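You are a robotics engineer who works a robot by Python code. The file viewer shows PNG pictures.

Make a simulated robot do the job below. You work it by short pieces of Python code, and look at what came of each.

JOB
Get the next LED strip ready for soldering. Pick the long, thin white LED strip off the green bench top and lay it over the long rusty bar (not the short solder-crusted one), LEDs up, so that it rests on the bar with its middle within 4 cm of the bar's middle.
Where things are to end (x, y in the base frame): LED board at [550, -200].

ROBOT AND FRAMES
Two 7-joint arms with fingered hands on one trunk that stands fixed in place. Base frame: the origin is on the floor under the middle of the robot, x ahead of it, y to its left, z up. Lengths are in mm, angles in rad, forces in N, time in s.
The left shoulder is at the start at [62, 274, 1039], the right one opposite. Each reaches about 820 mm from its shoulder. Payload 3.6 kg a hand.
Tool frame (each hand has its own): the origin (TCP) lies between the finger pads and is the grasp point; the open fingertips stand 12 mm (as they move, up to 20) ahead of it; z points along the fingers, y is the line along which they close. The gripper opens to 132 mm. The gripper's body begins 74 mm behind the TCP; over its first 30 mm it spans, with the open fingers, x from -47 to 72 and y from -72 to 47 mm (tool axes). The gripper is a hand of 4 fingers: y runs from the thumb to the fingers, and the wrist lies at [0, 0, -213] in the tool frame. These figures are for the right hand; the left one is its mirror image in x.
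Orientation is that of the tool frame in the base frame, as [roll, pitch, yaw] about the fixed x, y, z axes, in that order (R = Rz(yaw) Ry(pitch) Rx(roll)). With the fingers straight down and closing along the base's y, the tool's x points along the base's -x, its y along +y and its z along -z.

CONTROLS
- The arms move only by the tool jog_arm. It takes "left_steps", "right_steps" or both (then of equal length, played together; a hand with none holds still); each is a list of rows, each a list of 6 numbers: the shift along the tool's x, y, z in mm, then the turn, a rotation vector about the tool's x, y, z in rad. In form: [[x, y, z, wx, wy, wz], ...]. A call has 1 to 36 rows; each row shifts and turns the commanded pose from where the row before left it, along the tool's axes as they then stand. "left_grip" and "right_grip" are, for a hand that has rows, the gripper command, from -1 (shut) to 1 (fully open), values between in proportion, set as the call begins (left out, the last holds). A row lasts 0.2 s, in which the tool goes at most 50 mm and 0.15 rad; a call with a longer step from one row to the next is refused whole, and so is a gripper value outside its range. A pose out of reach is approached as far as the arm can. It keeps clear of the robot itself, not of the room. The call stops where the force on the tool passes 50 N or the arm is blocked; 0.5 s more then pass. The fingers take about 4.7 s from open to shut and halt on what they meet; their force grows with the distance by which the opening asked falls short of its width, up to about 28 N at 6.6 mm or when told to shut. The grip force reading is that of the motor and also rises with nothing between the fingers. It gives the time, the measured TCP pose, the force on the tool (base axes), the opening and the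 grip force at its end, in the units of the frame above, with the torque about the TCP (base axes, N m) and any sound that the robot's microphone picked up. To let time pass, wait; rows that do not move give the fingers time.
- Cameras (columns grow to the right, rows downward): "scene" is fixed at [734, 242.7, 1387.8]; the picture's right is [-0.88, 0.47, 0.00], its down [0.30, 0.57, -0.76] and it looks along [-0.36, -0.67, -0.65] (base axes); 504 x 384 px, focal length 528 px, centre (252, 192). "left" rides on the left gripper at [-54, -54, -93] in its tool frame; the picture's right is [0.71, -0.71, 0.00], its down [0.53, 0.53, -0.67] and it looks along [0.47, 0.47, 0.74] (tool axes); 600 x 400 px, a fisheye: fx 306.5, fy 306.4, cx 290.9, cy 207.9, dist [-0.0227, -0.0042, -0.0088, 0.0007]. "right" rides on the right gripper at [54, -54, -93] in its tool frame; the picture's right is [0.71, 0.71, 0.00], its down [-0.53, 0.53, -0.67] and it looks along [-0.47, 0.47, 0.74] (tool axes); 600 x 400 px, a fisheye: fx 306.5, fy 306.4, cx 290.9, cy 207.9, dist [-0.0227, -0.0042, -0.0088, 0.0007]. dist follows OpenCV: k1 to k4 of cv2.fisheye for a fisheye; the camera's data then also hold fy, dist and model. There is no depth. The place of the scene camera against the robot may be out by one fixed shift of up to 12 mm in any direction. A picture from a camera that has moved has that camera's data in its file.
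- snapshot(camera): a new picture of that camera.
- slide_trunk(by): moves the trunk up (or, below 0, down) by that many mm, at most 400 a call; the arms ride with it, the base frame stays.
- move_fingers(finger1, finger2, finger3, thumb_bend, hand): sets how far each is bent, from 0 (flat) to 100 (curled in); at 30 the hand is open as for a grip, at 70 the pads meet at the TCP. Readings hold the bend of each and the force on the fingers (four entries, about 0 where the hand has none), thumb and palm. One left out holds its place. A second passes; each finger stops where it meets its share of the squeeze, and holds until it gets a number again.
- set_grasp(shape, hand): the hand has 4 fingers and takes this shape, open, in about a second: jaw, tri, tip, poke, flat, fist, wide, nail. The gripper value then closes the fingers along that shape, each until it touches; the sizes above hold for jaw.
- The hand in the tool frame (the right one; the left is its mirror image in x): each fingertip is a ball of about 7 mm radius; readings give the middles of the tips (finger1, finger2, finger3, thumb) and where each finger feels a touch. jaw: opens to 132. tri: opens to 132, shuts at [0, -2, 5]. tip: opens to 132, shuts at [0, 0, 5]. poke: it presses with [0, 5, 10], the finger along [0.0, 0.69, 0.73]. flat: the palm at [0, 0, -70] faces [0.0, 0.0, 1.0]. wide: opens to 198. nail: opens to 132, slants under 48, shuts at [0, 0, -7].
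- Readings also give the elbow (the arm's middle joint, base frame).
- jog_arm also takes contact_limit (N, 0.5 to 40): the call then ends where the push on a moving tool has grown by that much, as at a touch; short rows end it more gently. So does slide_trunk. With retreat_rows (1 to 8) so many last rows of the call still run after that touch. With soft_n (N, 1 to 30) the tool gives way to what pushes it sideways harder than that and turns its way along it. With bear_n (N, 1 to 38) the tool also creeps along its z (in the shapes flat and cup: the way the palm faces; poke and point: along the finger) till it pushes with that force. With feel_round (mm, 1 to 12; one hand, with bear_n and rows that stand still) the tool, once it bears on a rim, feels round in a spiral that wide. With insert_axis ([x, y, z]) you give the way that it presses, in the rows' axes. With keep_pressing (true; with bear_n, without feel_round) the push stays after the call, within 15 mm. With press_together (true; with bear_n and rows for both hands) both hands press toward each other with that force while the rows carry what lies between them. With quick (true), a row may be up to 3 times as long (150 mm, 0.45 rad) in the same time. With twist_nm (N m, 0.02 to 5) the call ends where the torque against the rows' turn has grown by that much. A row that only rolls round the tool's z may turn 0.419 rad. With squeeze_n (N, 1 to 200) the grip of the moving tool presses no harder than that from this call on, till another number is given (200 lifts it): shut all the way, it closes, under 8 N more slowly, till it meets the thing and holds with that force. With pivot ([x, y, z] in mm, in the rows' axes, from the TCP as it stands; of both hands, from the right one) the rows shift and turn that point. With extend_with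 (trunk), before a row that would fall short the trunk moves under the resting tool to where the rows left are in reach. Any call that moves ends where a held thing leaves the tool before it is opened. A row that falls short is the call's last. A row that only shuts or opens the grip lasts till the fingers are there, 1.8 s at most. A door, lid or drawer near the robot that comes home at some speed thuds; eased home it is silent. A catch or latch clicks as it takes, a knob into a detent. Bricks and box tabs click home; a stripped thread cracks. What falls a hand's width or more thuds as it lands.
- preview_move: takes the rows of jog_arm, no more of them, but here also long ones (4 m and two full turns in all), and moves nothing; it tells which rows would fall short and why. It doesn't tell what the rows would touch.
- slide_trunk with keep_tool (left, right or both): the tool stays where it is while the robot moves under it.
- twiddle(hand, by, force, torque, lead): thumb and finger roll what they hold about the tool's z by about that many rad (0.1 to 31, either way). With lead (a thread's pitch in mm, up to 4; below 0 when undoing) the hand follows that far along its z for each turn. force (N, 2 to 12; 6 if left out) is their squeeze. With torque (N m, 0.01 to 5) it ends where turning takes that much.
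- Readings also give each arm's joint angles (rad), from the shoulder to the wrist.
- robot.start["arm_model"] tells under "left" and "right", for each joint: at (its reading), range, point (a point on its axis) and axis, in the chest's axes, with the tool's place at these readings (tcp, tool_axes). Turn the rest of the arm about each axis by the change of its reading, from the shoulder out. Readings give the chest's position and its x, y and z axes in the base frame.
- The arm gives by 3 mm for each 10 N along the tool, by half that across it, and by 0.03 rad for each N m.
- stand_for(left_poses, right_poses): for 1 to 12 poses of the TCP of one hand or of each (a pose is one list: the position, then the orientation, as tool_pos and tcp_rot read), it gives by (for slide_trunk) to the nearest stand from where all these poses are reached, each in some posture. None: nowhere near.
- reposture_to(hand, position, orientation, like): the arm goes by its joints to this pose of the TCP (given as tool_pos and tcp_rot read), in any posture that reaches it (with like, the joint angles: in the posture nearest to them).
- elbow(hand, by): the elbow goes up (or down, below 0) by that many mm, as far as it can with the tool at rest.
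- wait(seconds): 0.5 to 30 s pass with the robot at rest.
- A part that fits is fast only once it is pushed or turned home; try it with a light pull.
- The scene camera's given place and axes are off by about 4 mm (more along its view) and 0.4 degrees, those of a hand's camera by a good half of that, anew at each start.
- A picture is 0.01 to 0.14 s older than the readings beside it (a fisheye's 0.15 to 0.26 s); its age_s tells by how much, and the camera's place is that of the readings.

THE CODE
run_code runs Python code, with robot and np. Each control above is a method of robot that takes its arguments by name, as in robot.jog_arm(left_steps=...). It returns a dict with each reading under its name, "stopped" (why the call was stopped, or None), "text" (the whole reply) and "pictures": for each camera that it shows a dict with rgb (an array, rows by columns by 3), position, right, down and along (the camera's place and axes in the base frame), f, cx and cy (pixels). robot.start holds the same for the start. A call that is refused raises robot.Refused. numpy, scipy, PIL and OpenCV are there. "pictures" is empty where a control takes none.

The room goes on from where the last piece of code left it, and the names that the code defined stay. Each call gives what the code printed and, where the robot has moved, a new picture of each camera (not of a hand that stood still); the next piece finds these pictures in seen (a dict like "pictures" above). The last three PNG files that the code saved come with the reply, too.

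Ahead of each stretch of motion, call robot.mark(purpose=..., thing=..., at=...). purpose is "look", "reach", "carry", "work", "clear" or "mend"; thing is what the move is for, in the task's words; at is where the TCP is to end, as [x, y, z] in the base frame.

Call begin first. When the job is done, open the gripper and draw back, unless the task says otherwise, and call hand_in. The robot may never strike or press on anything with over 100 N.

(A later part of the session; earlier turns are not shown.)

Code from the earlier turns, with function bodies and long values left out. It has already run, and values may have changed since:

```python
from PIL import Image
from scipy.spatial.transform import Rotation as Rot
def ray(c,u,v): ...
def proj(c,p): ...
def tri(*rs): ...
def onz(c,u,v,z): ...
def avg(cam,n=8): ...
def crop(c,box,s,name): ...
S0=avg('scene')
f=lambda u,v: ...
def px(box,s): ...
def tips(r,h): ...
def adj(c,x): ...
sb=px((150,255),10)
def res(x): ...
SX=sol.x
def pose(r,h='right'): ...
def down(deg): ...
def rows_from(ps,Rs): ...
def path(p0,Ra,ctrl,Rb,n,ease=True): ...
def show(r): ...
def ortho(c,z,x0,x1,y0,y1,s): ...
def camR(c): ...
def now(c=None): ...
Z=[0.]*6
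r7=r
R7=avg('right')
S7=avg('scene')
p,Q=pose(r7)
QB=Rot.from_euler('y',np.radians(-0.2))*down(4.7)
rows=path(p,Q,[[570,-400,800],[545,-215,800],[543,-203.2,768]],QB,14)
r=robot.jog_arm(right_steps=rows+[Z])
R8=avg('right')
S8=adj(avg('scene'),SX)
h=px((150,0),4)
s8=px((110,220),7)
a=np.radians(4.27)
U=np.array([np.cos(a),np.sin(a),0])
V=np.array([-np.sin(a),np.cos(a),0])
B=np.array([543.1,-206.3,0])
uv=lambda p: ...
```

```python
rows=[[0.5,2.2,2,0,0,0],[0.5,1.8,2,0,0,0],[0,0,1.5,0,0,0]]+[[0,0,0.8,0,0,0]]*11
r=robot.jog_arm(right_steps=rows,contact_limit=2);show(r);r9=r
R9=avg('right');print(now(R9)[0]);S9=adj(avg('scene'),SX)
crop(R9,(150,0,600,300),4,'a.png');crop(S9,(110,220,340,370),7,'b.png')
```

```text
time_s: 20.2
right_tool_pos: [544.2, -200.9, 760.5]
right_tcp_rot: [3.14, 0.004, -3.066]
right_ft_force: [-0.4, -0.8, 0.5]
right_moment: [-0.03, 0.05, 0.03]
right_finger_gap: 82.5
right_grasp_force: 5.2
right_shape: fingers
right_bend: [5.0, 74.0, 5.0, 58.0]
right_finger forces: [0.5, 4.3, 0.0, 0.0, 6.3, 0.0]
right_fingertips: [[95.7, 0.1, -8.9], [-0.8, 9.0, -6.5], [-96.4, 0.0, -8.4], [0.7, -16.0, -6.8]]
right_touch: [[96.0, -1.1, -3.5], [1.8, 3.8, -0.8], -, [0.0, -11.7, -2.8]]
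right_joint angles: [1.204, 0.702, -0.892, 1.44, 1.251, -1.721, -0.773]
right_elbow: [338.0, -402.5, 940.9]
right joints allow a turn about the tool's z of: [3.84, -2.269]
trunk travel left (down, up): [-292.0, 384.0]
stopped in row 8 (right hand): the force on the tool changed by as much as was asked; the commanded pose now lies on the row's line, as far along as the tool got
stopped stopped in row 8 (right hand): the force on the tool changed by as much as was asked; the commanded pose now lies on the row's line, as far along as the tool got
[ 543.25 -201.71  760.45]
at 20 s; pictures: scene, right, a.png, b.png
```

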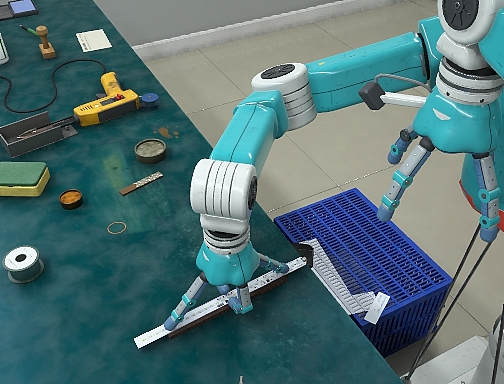

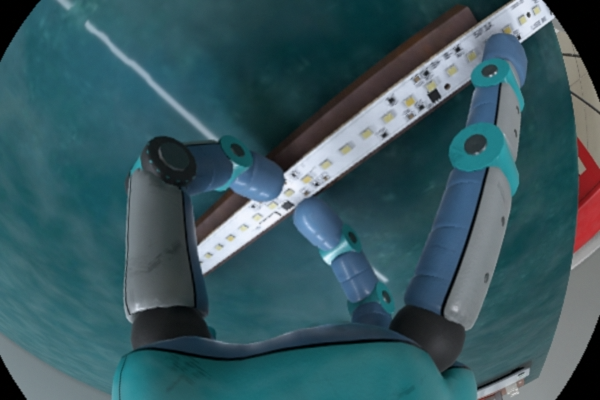

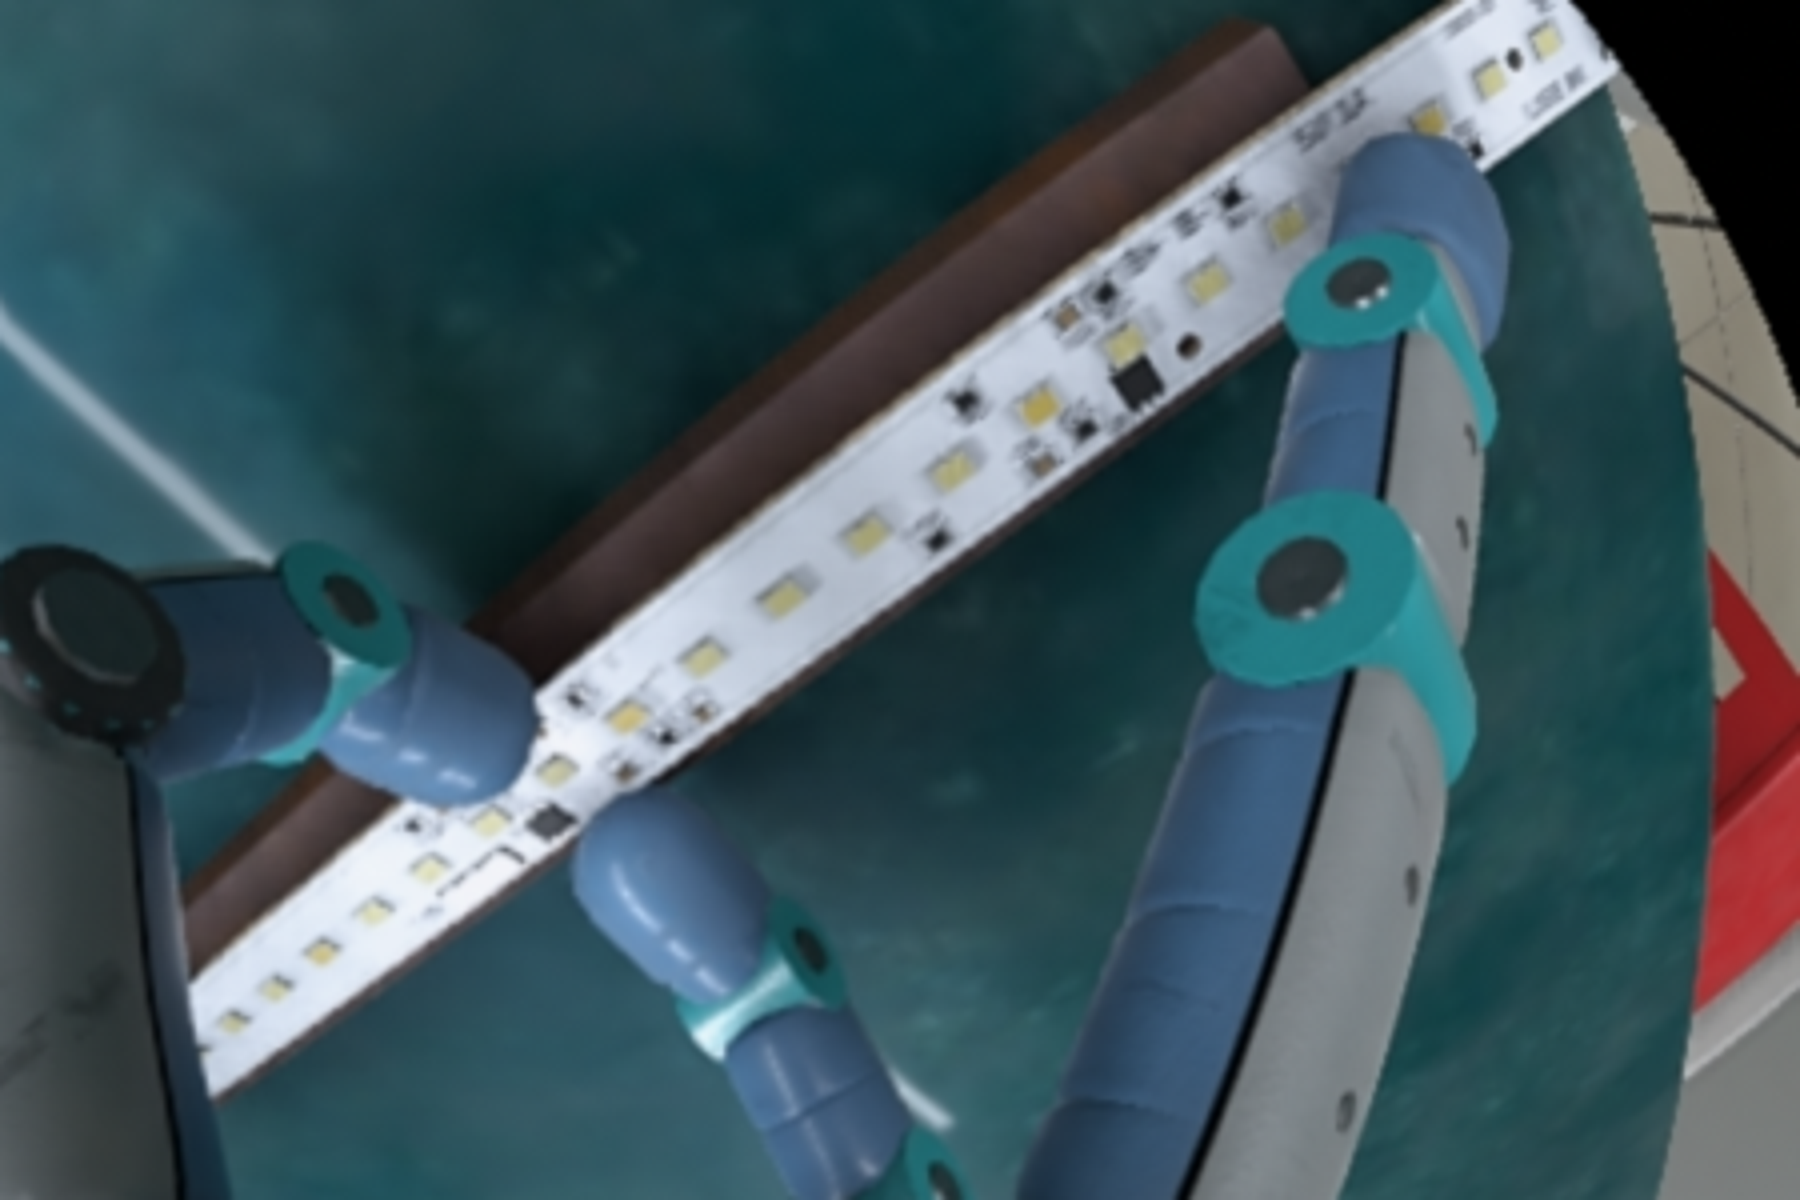

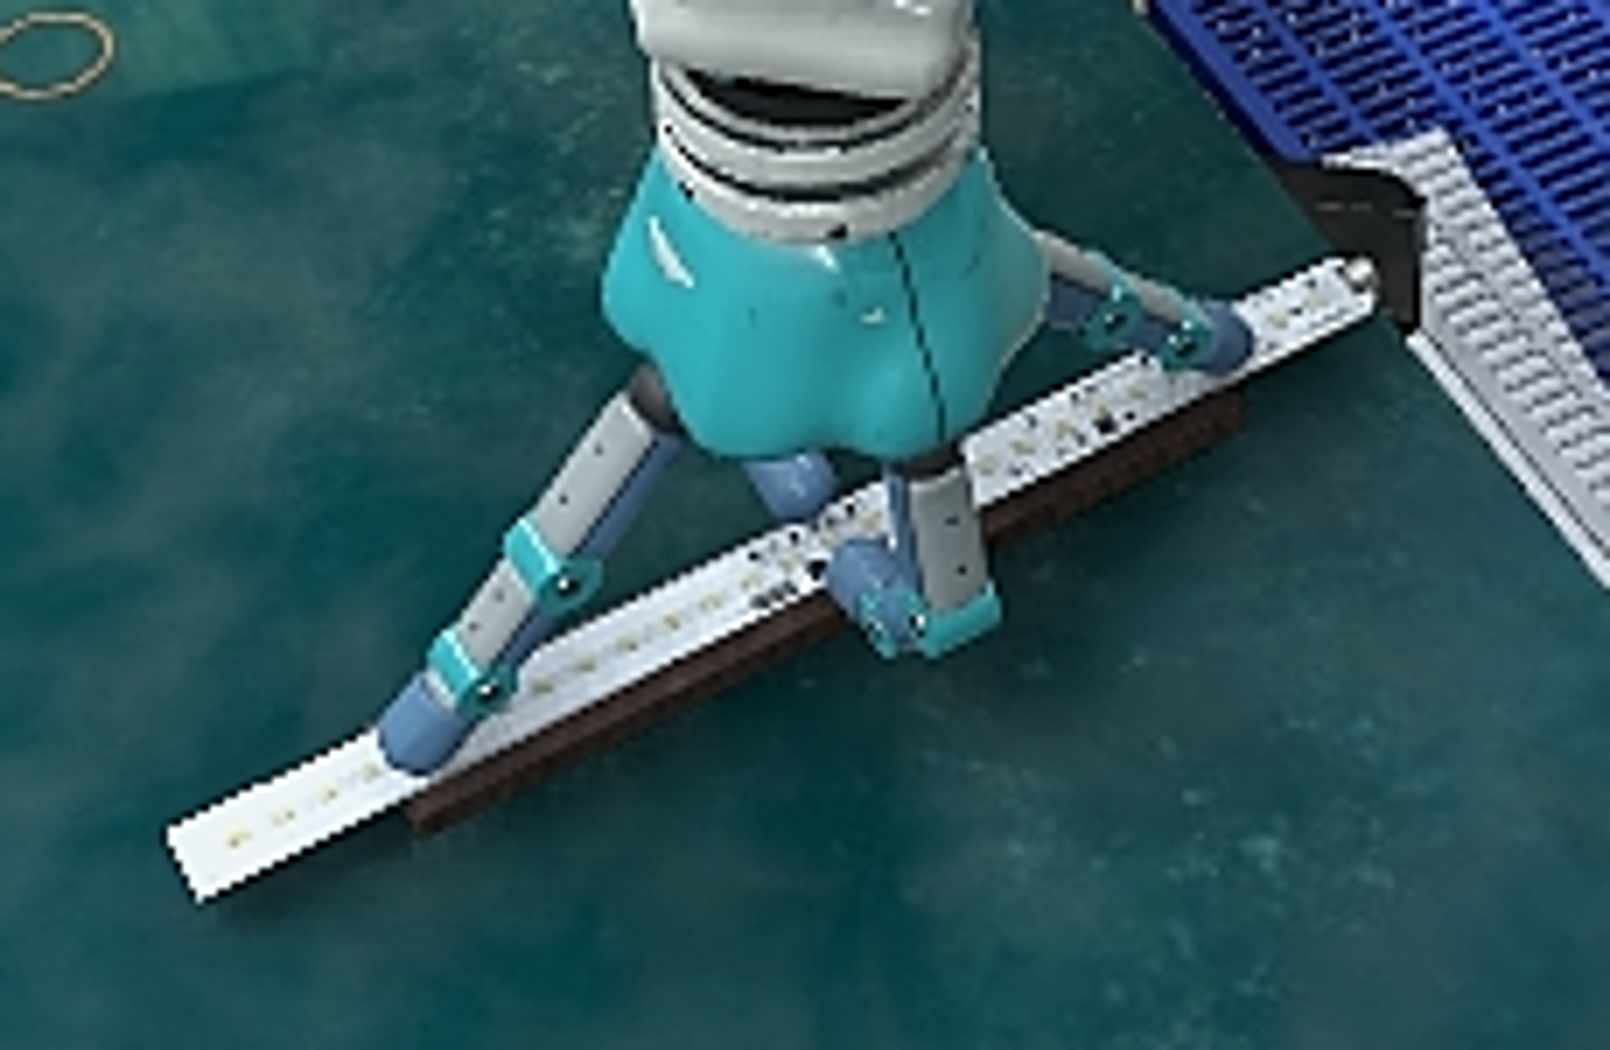

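```python
for zb,zs in ((756,763),(756,761),(756,759)):
    print(zb,zs)
    print(' hand bar -',[uv(onz(R9,*h(*q),zb)) for q in [(1272,28),(900,305),(560,590),(195,930)]])
    print(' hand bar +',[uv(onz(R9,*h(*q),zb)) for q in [(1280,337),(900,618),(700,762),(220,1105)]])
    print(' hand strip -',[uv(onz(R9,*h(*q),zs)) for q in [(1310,97),(900,404),(560,682),(195,975)]])
    print(' hand strip +',[uv(onz(R9,*h(*q),zs)) for q in [(1280,318),(900,592),(700,741),(215,1098)]])
    print(' scene strip',[uv(onz(S9,*s8(*q),zs)) for q in [(166,832),(201,902),(1380,305),(1338,257)]])
crop(S7,(170,175,245,220),20,'a.png');crop(S8,(240,245,315,300),20,'b.png');crop(R9,(380,0,560,130),9,'c.png')
```

```text
756 763
 hand bar - [array([-94.79,  -8.31]), array([-50.58,  -8.19]), array([-9.85, -7.77]), array([54.34, -6.45])]
 hand bar + [array([-78.73,  17.09]), array([-31.32,  17.16]), array([-5.49, 16.95]), array([83.89, 16.26])]
 hand strip - [array([-91.4 ,  -4.37]), array([-45.32,  -4.28]), array([-5.9, -3.8]), array([53.51, -5.22])]
 hand strip + [array([-77.73,  10.85]), array([-34.4 ,  10.24]), array([-10.47,  10.34]), array([73.36, 10.27])]
 scene strip [array([143.81,  -6.56]), array([144.21,  11.61]), array([-137.21,   10.28]), array([-137.88,   -6.36])]
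756 761
 hand bar - [array([-94.79,  -8.31]), array([-50.58,  -8.19]), array([-9.85, -7.77]), array([54.34, -6.45])]
 hand bar + [array([-78.73,  17.09]), array([-31.32,  17.16]), array([-5.49, 16.95]), array([83.89, 16.26])]
 hand strip - [array([-92.27,  -3.4 ]), array([-45.18,  -3.31]), array([-4.9 , -2.82]), array([55.81, -4.27])]
 hand strip + [array([-78.29,  12.15]), array([-34.02,  11.53]), array([-9.57, 11.64]), array([76.1 , 11.56])]
 scene strip [array([143.53,  -7.99]), array([143.94,  10.24]), array([-138.4,    8.9]), array([-139.07,   -7.78])]
756 759
 hand bar - [array([-94.79,  -8.31]), array([-50.58,  -8.19]), array([-9.85, -7.77]), array([54.34, -6.45])]
 hand bar + [array([-78.73,  17.09]), array([-31.32,  17.16]), array([-5.49, 16.95]), array([83.89, 16.26])]
 hand strip - [array([-93.14,  -2.43]), array([-45.03,  -2.34]), array([-3.89, -1.83]), array([58.12, -3.32])]
 hand strip + [array([-78.86,  13.46]), array([-33.64,  12.82]), array([-8.66, 12.93]), array([78.83, 12.85])]
 scene strip [array([143.26,  -9.42]), array([143.66,   8.87]), array([-139.59,    7.53]), array([-140.26,   -9.21])]
at 20 s; pictures: a.png, b.png, c.png
```

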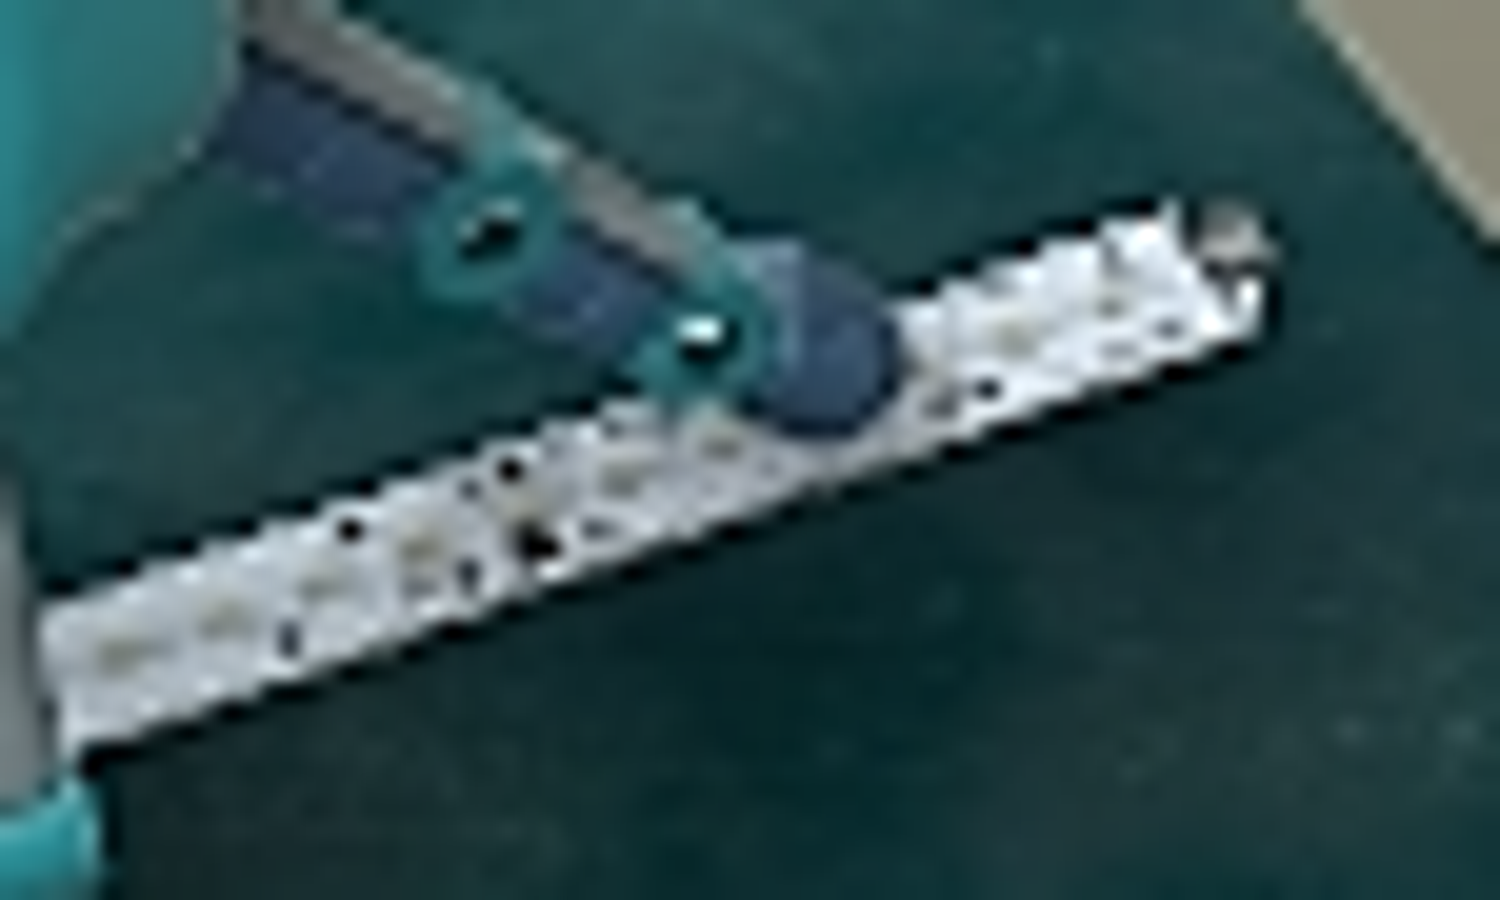

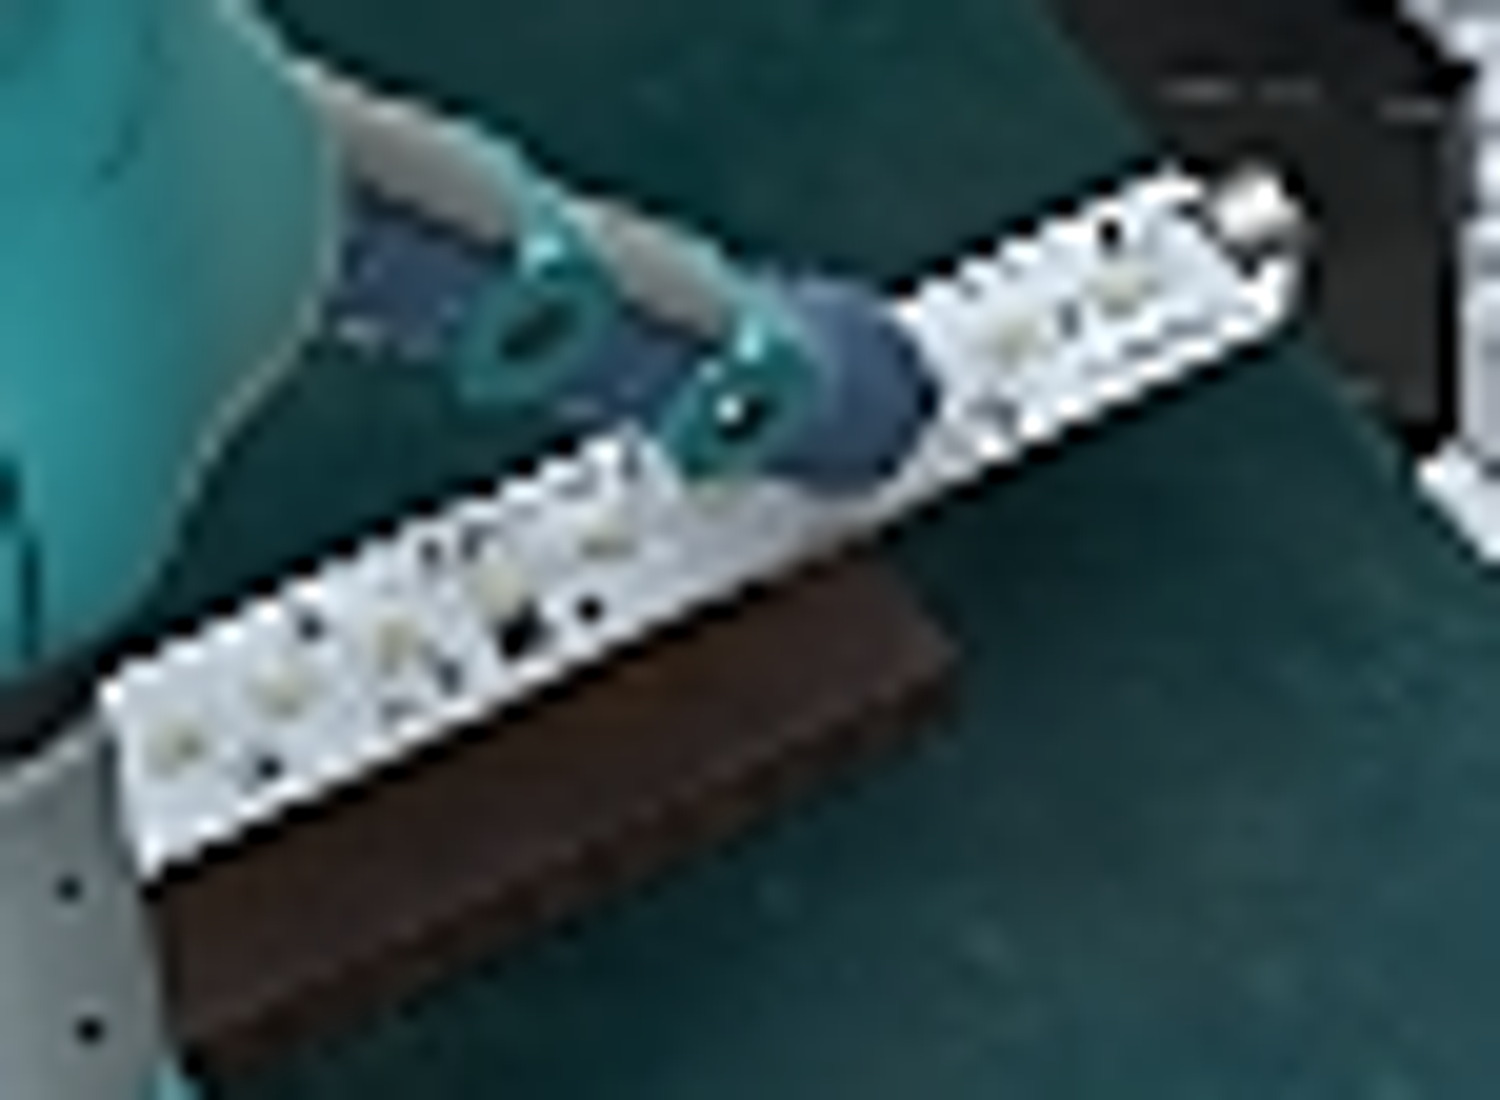

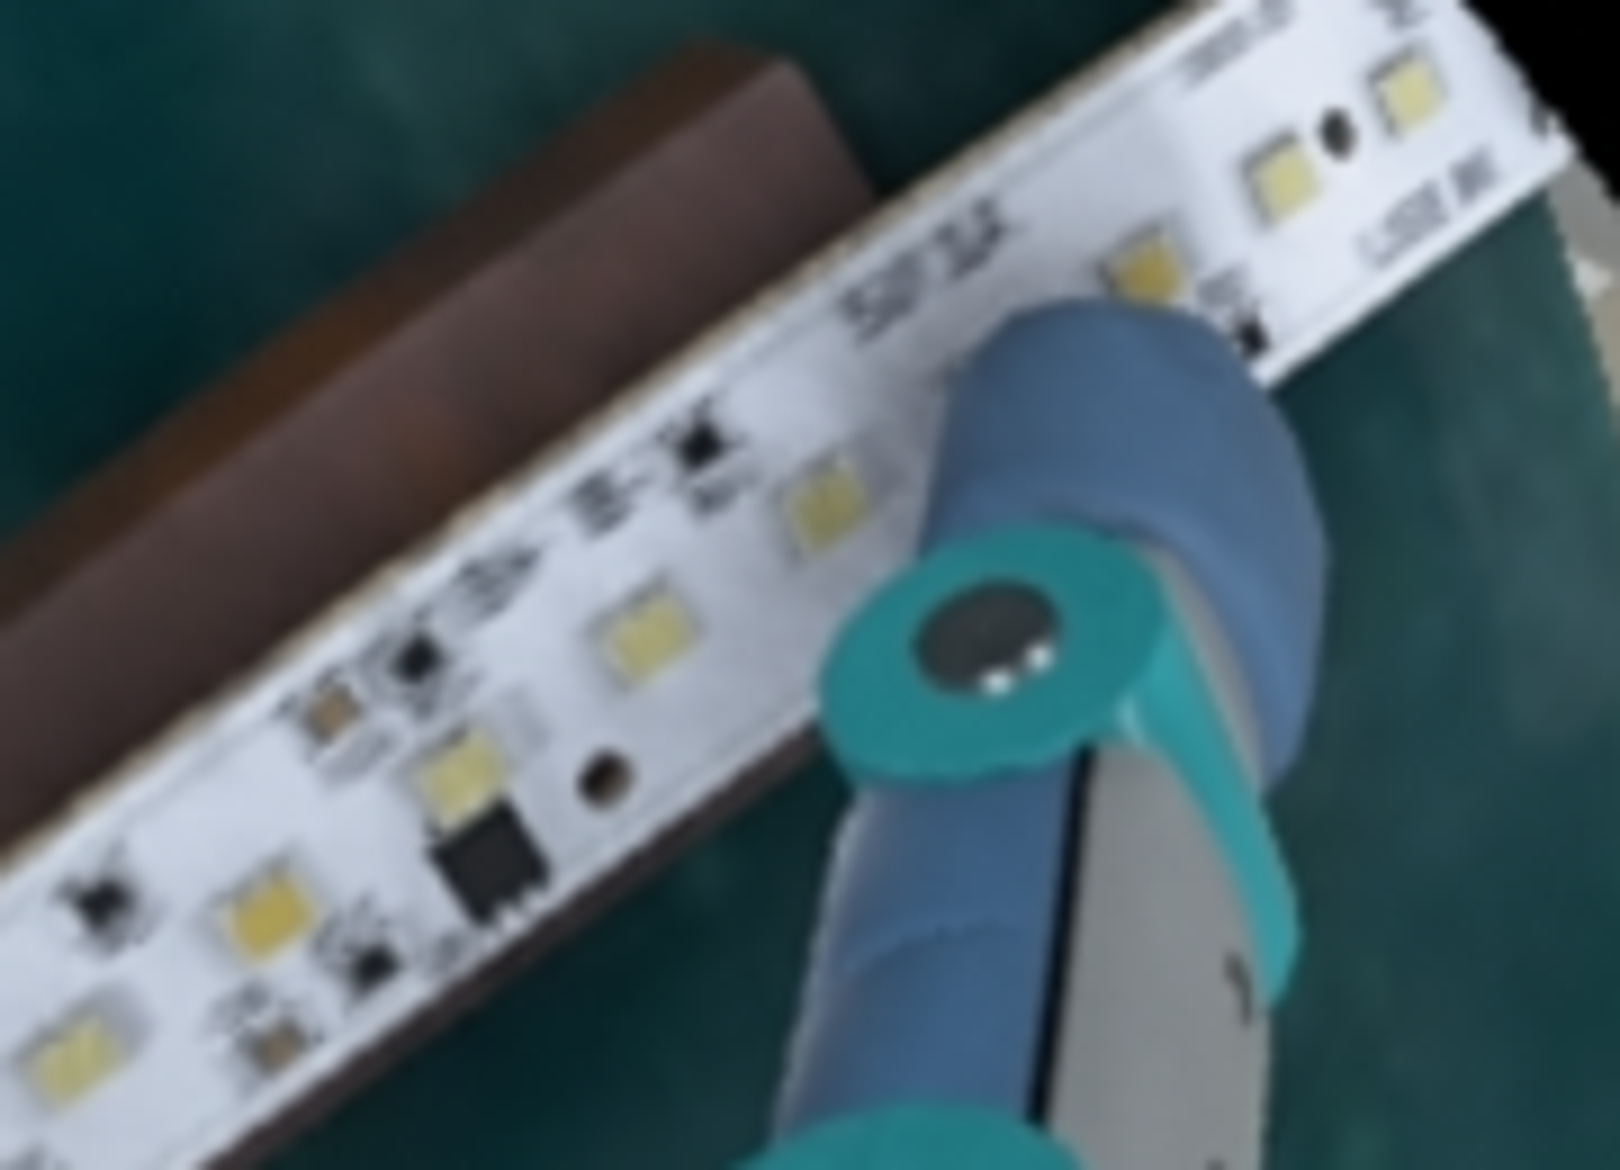

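```python
rows=[[0,0,0.7,0,0.005,0]]*3+[Z]*2
r=robot.jog_arm(right_steps=rows,contact_limit=3.5);show(r);r10=r
R10=avg('right');print(now(R10)[0]);S10=adj(avg('scene'),SX)
crop(R10,(150,0,600,300),4,'a.png');crop(S10,(110,220,340,370),7,'b.png')
```

```text
time_s: 21.4
right_tool_pos: [543.9, -201.5, 759.6]
right_tcp_rot: [-3.141, -0.013, -3.068]
right_ft_force: [0.1, 0.0, 3.7]
right_mean force: [0.58, -0.25, 3.0]
right_moment: [0.02, 0.04, 0.03]
right_finger_gap: 82.6
right_grasp_force: 6.9
right_shape: fingers
right_bend: [5.0, 74.0, 5.0, 58.0]
right_finger forces: [0.5, 5.9, 0.0, 0.0, 7.7, 0.0]
right_fingertips: [[95.7, 0.1, -8.9], [-0.8, 9.0, -6.5], [-96.4, 0.0, -8.4], [0.7, -16.0, -6.8]]
right_touch: [[96.1, -0.6, -3.1], [1.7, 3.5, -0.8], -, [0.0, -12.0, -2.9]]
right_joint angles: [1.21, 0.695, -0.895, 1.422, 1.258, -1.728, -0.78]
right_elbow: [339.9, -399.0, 940.8]
right joints allow a turn about the tool's z of: [3.84, -2.269]
trunk travel left (down, up): [-292.0, 384.0]
stopped None
[ 542.7  -201.12  759.25]
at 21 s; pictures: scene, a.png, b.png
```

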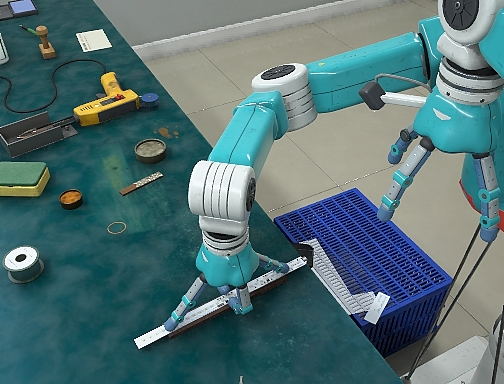

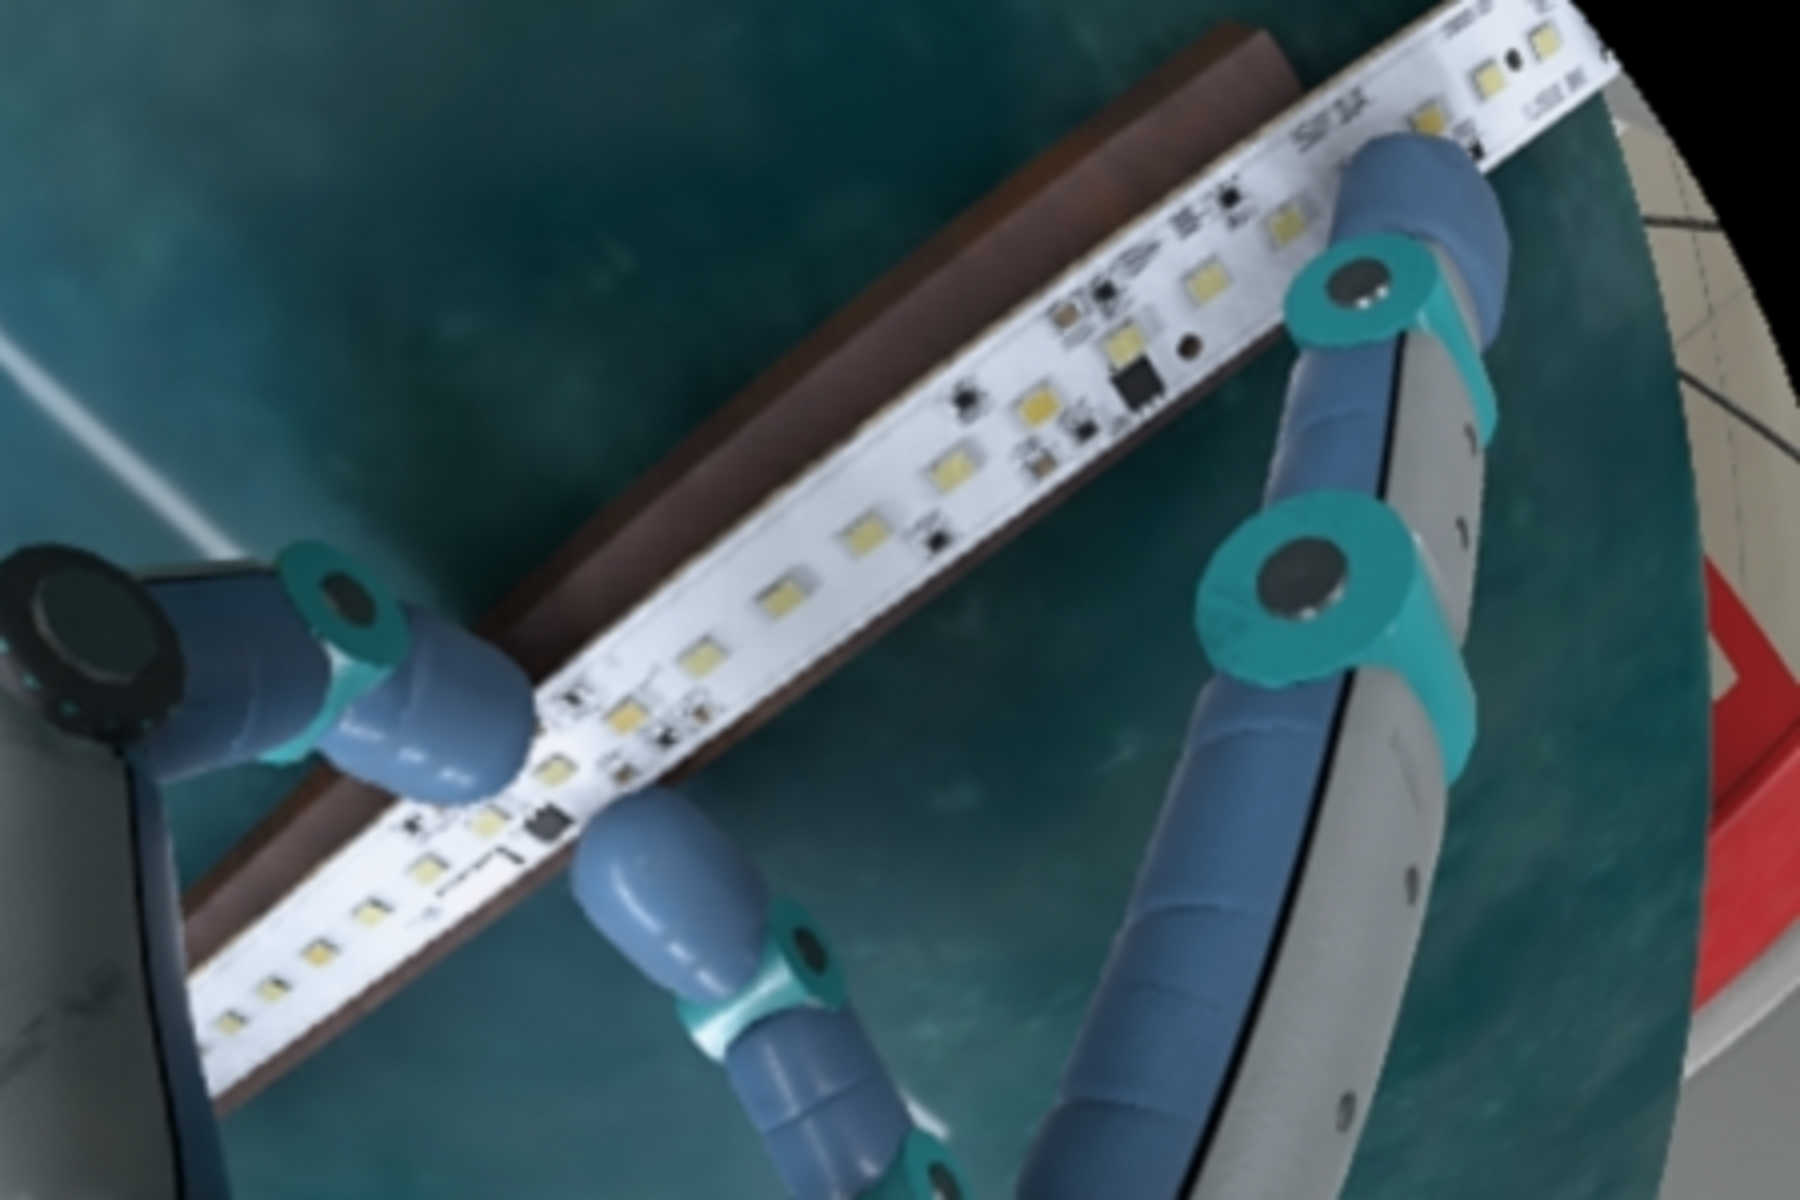

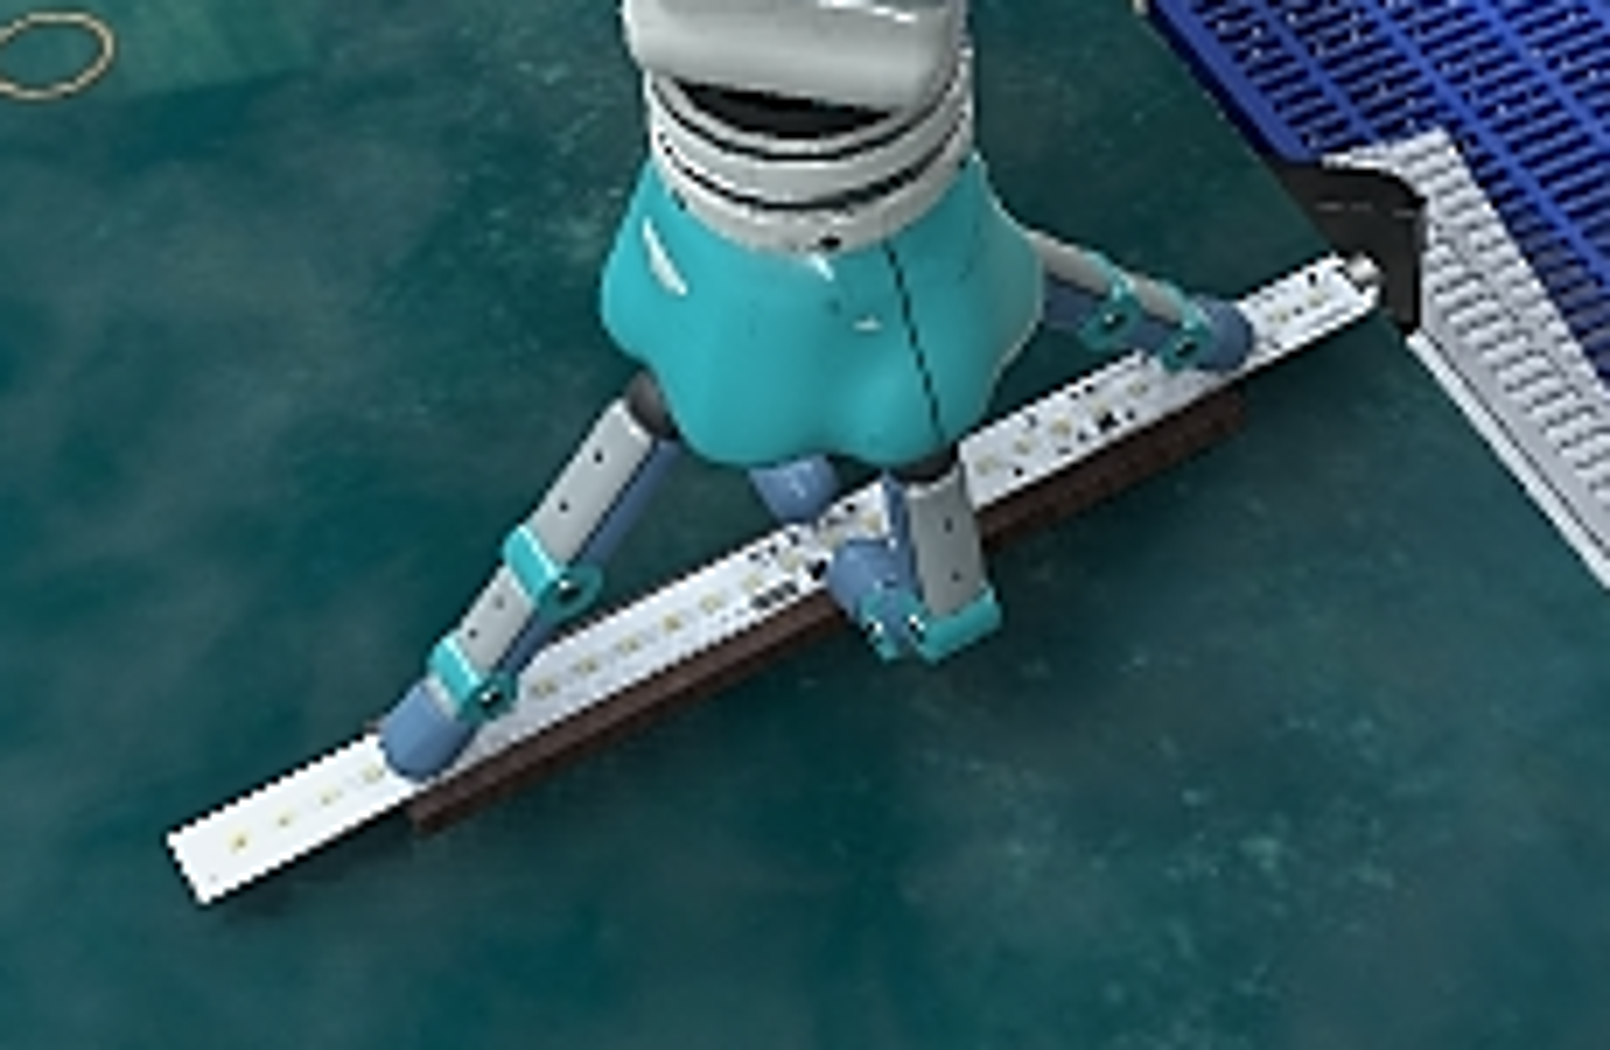

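```python
robot.mark(purpose='clear',thing='long thin white LED strip',at=[530,-260,870])
r=robot.jog_arm(right_steps=[Z],right_grip=-1+2*34/132);show(r);r11=r
R11=avg('right');S11=adj(avg('scene'),SX)
crop(R11,(150,0,600,300),4,'a.png');crop(S11,(110,220,340,370),7,'b.png')
```

```text
time_s: 23.8
right_tool_pos: [543.2, -199.2, 758.2]
right_tcp_rot: [-3.141, -0.009, -3.07]
right_ft_force: [1.1, -0.8, 4.0]
right_mean force: [0.26, -0.03, 1.92]
right_moment: [0.0, -0.08, 0.0]
right_finger_gap: 34.2
right_grasp_force: 0.0
right_shape: nail
right_bend: [2.0, 65.0, 7.0, 53.0]
right_finger forces: [1.3, 0.0, 2.3, 0.0, 0.1, 0.0]
right_fingertips: [[96.3, 0.8, -10.2], [-0.1, 22.6, -6.5], [-94.6, 0.0, -7.5], [0.2, -23.7, -5.9]]
right_touch: [[96.9, 0.4, -4.5], -, [-94.4, 0.0, -1.6], -]
right_joint angles: [1.206, 0.695, -0.895, 1.424, 1.255, -1.724, -0.78]
right_elbow: [338.9, -397.7, 938.1]
right joints allow a turn about the tool's z of: [3.84, -2.269]
trunk travel left (down, up): [-292.0, 384.0]
stopped None
at 24 s; pictures: scene, right, a.png, b.png
```

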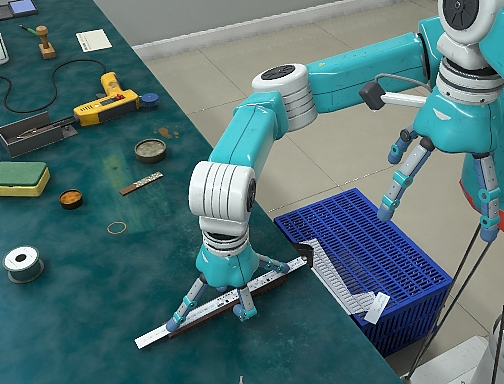

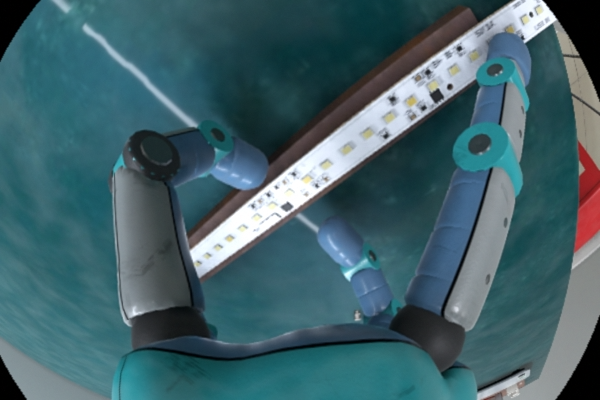

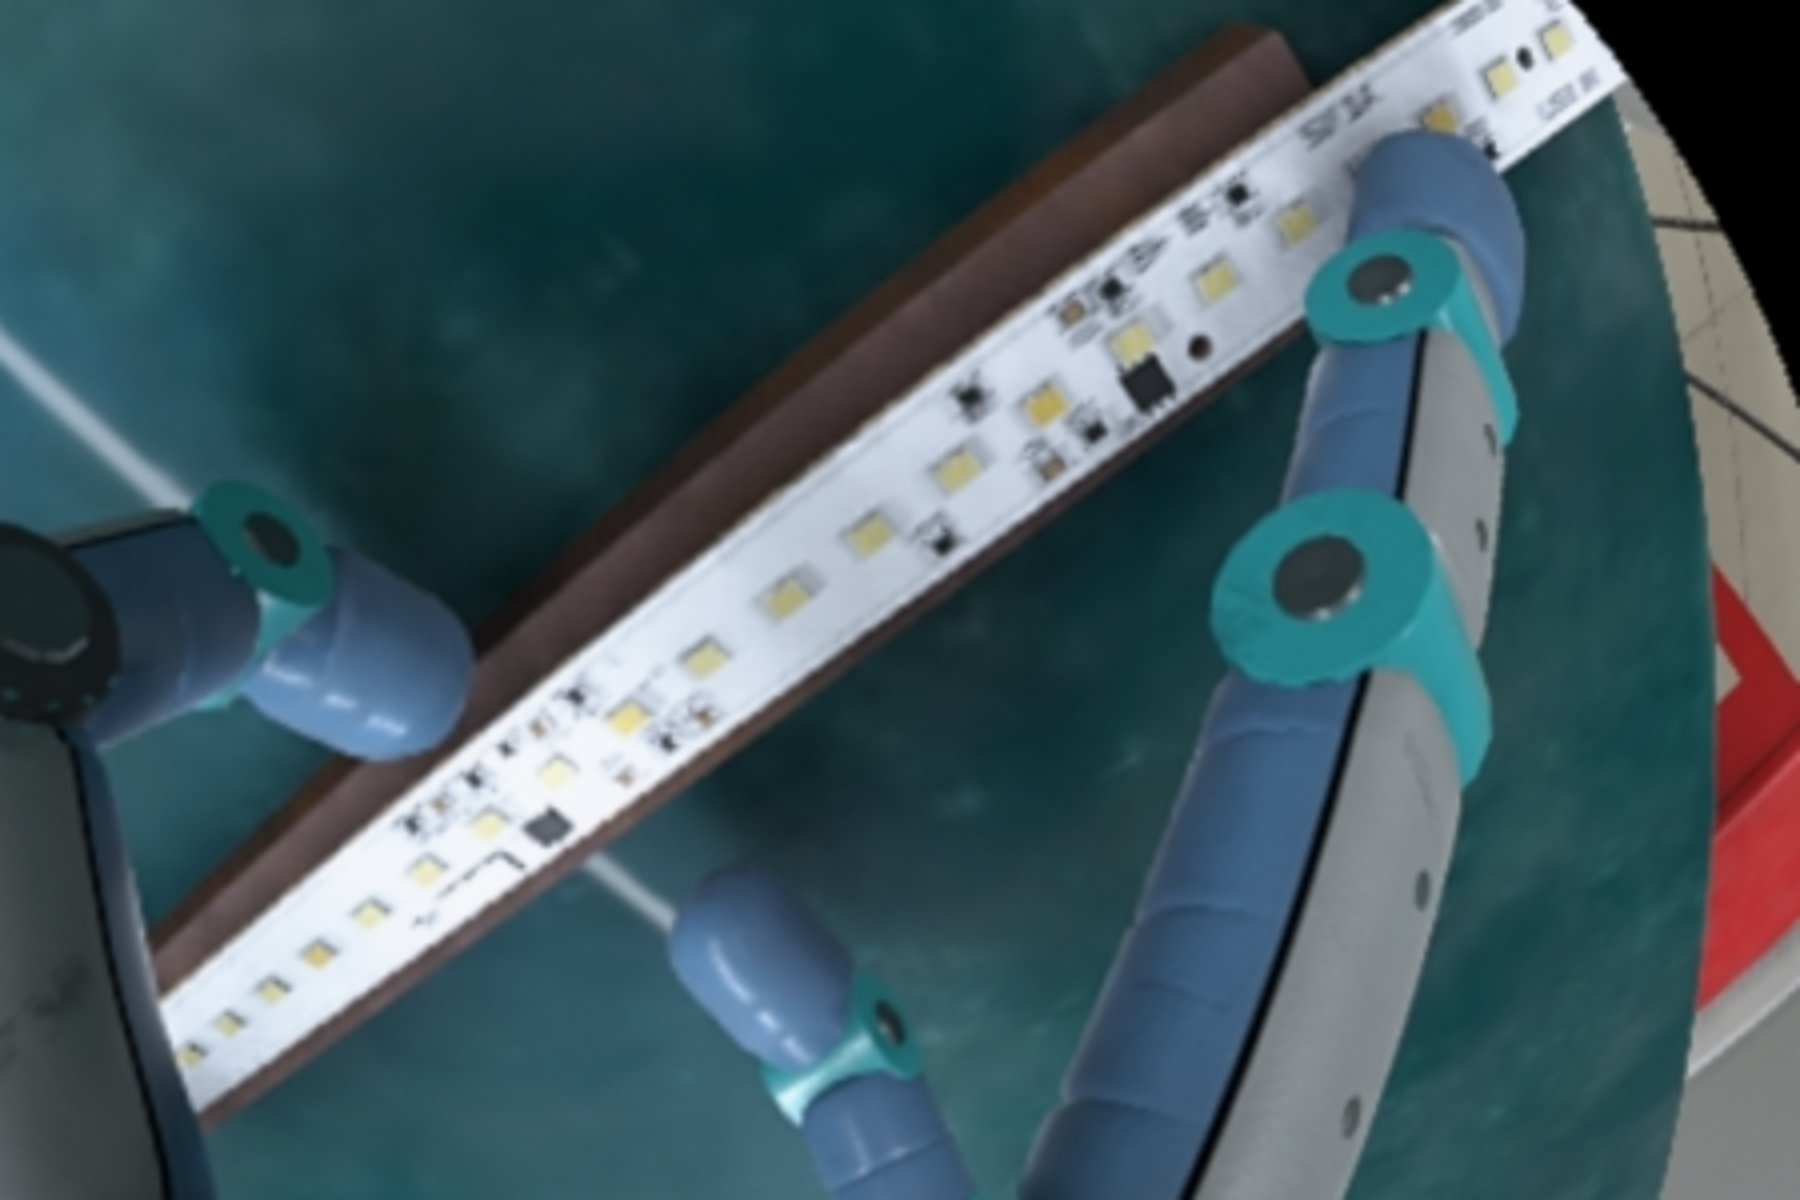

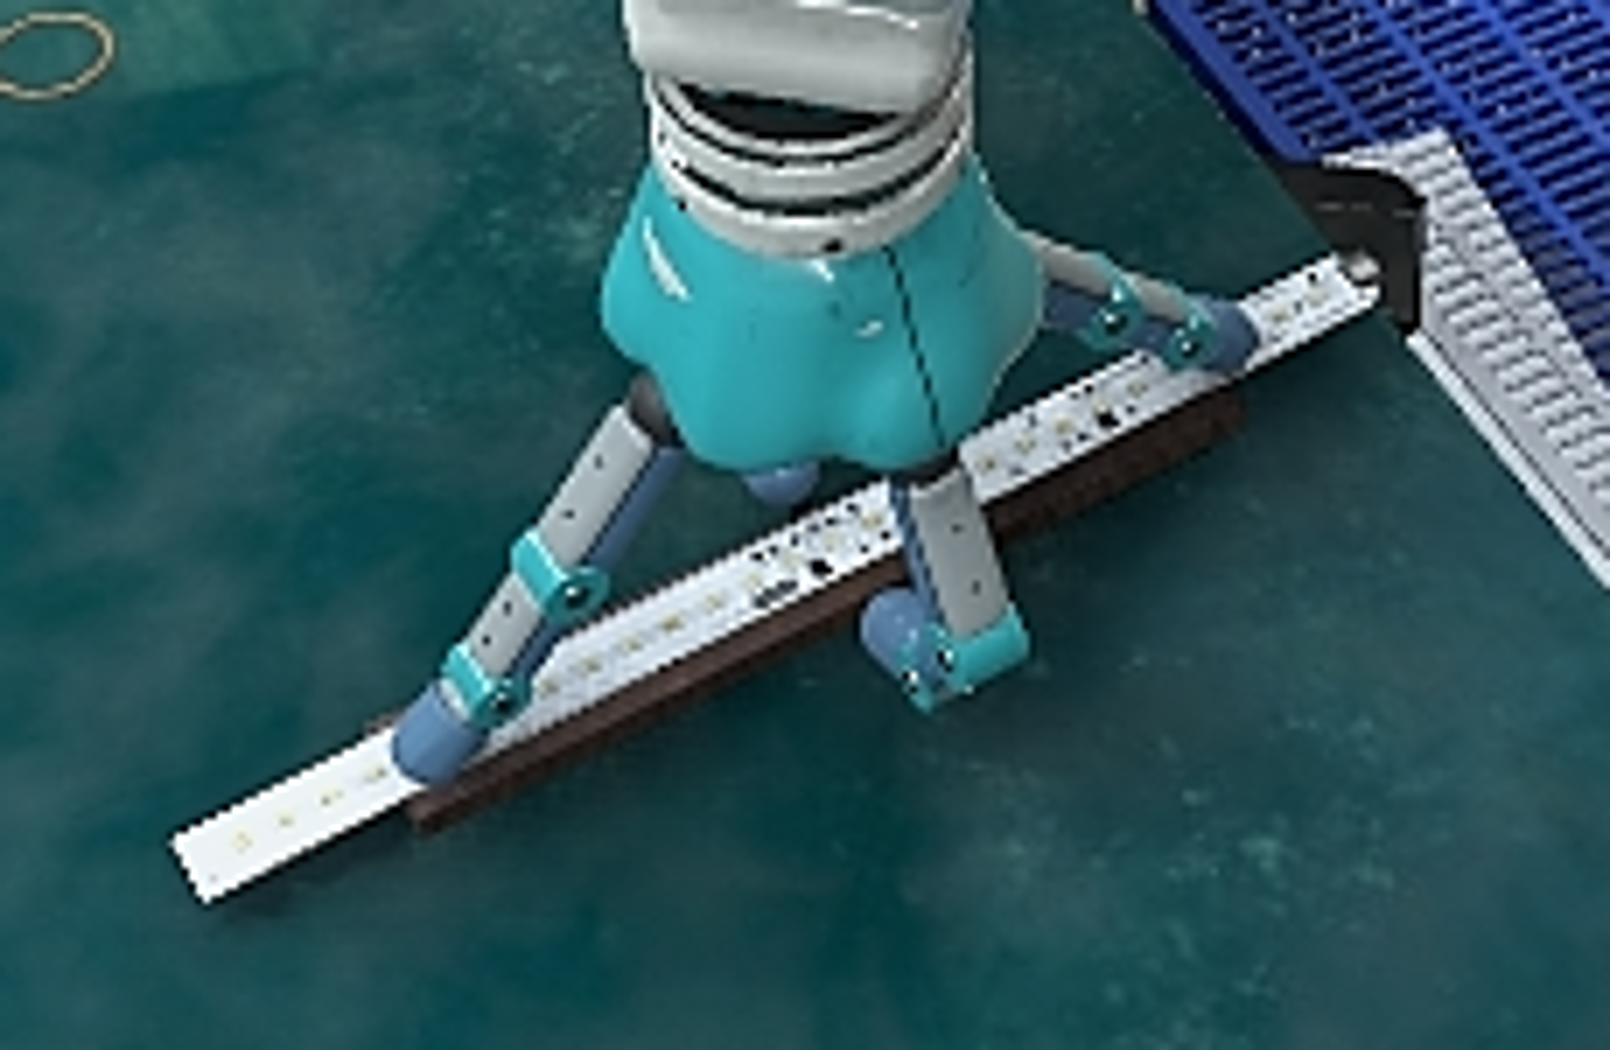

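```python
p,Q=pose(r11)
rows=path(p,Q,[[p[0],p[1],820],[p[0],p[1],860],[530,-260,870]],Q,11)
r=robot.jog_arm(right_steps=rows,right_grip=1);show(r);r12=r
R12=avg('right');S12=adj(avg('scene'),SX)
crop(R12,(0,0,600,400),3,'a.png');crop(S12,(110,220,340,370),7,'b.png')
Image.fromarray(np.hstack([S0['rgb'],S12['rgb']])).resize((2016,768),Image.BICUBIC).save('c.png')
```

```text
time_s: 26.5
right_tool_pos: [530.2, -261.7, 868.5]
right_tcp_rot: [3.141, -0.01, -3.069]
right_ft_force: [0.1, -0.8, 0.5]
right_moment: [0.0, -0.03, 0.0]
right_finger_gap: 131.0
right_grasp_force: 0.1
right_shape: nail
right_bend: [5.0, 30.0, 7.0, 31.0]
right_finger forces: [0.0, 0.1, 0.1, 0.1, 0.1, 0.1]
right_fingertips: [[96.0, -0.1, -10.4], [0.1, 72.1, 6.3], [-94.6, 0.0, -7.5], [0.0, -73.1, 5.6]]
right_joint angles: [1.407, 0.972, -0.97, 1.531, 1.552, -1.778, -0.801]
right_elbow: [321.2, -453.9, 1027.0]
right joints allow a turn about the tool's z of: [3.84, -2.094]
trunk travel left (down, up): [-292.0, 384.0]
stopped None
at 26 s; pictures: scene, right, a.png, b.png
```

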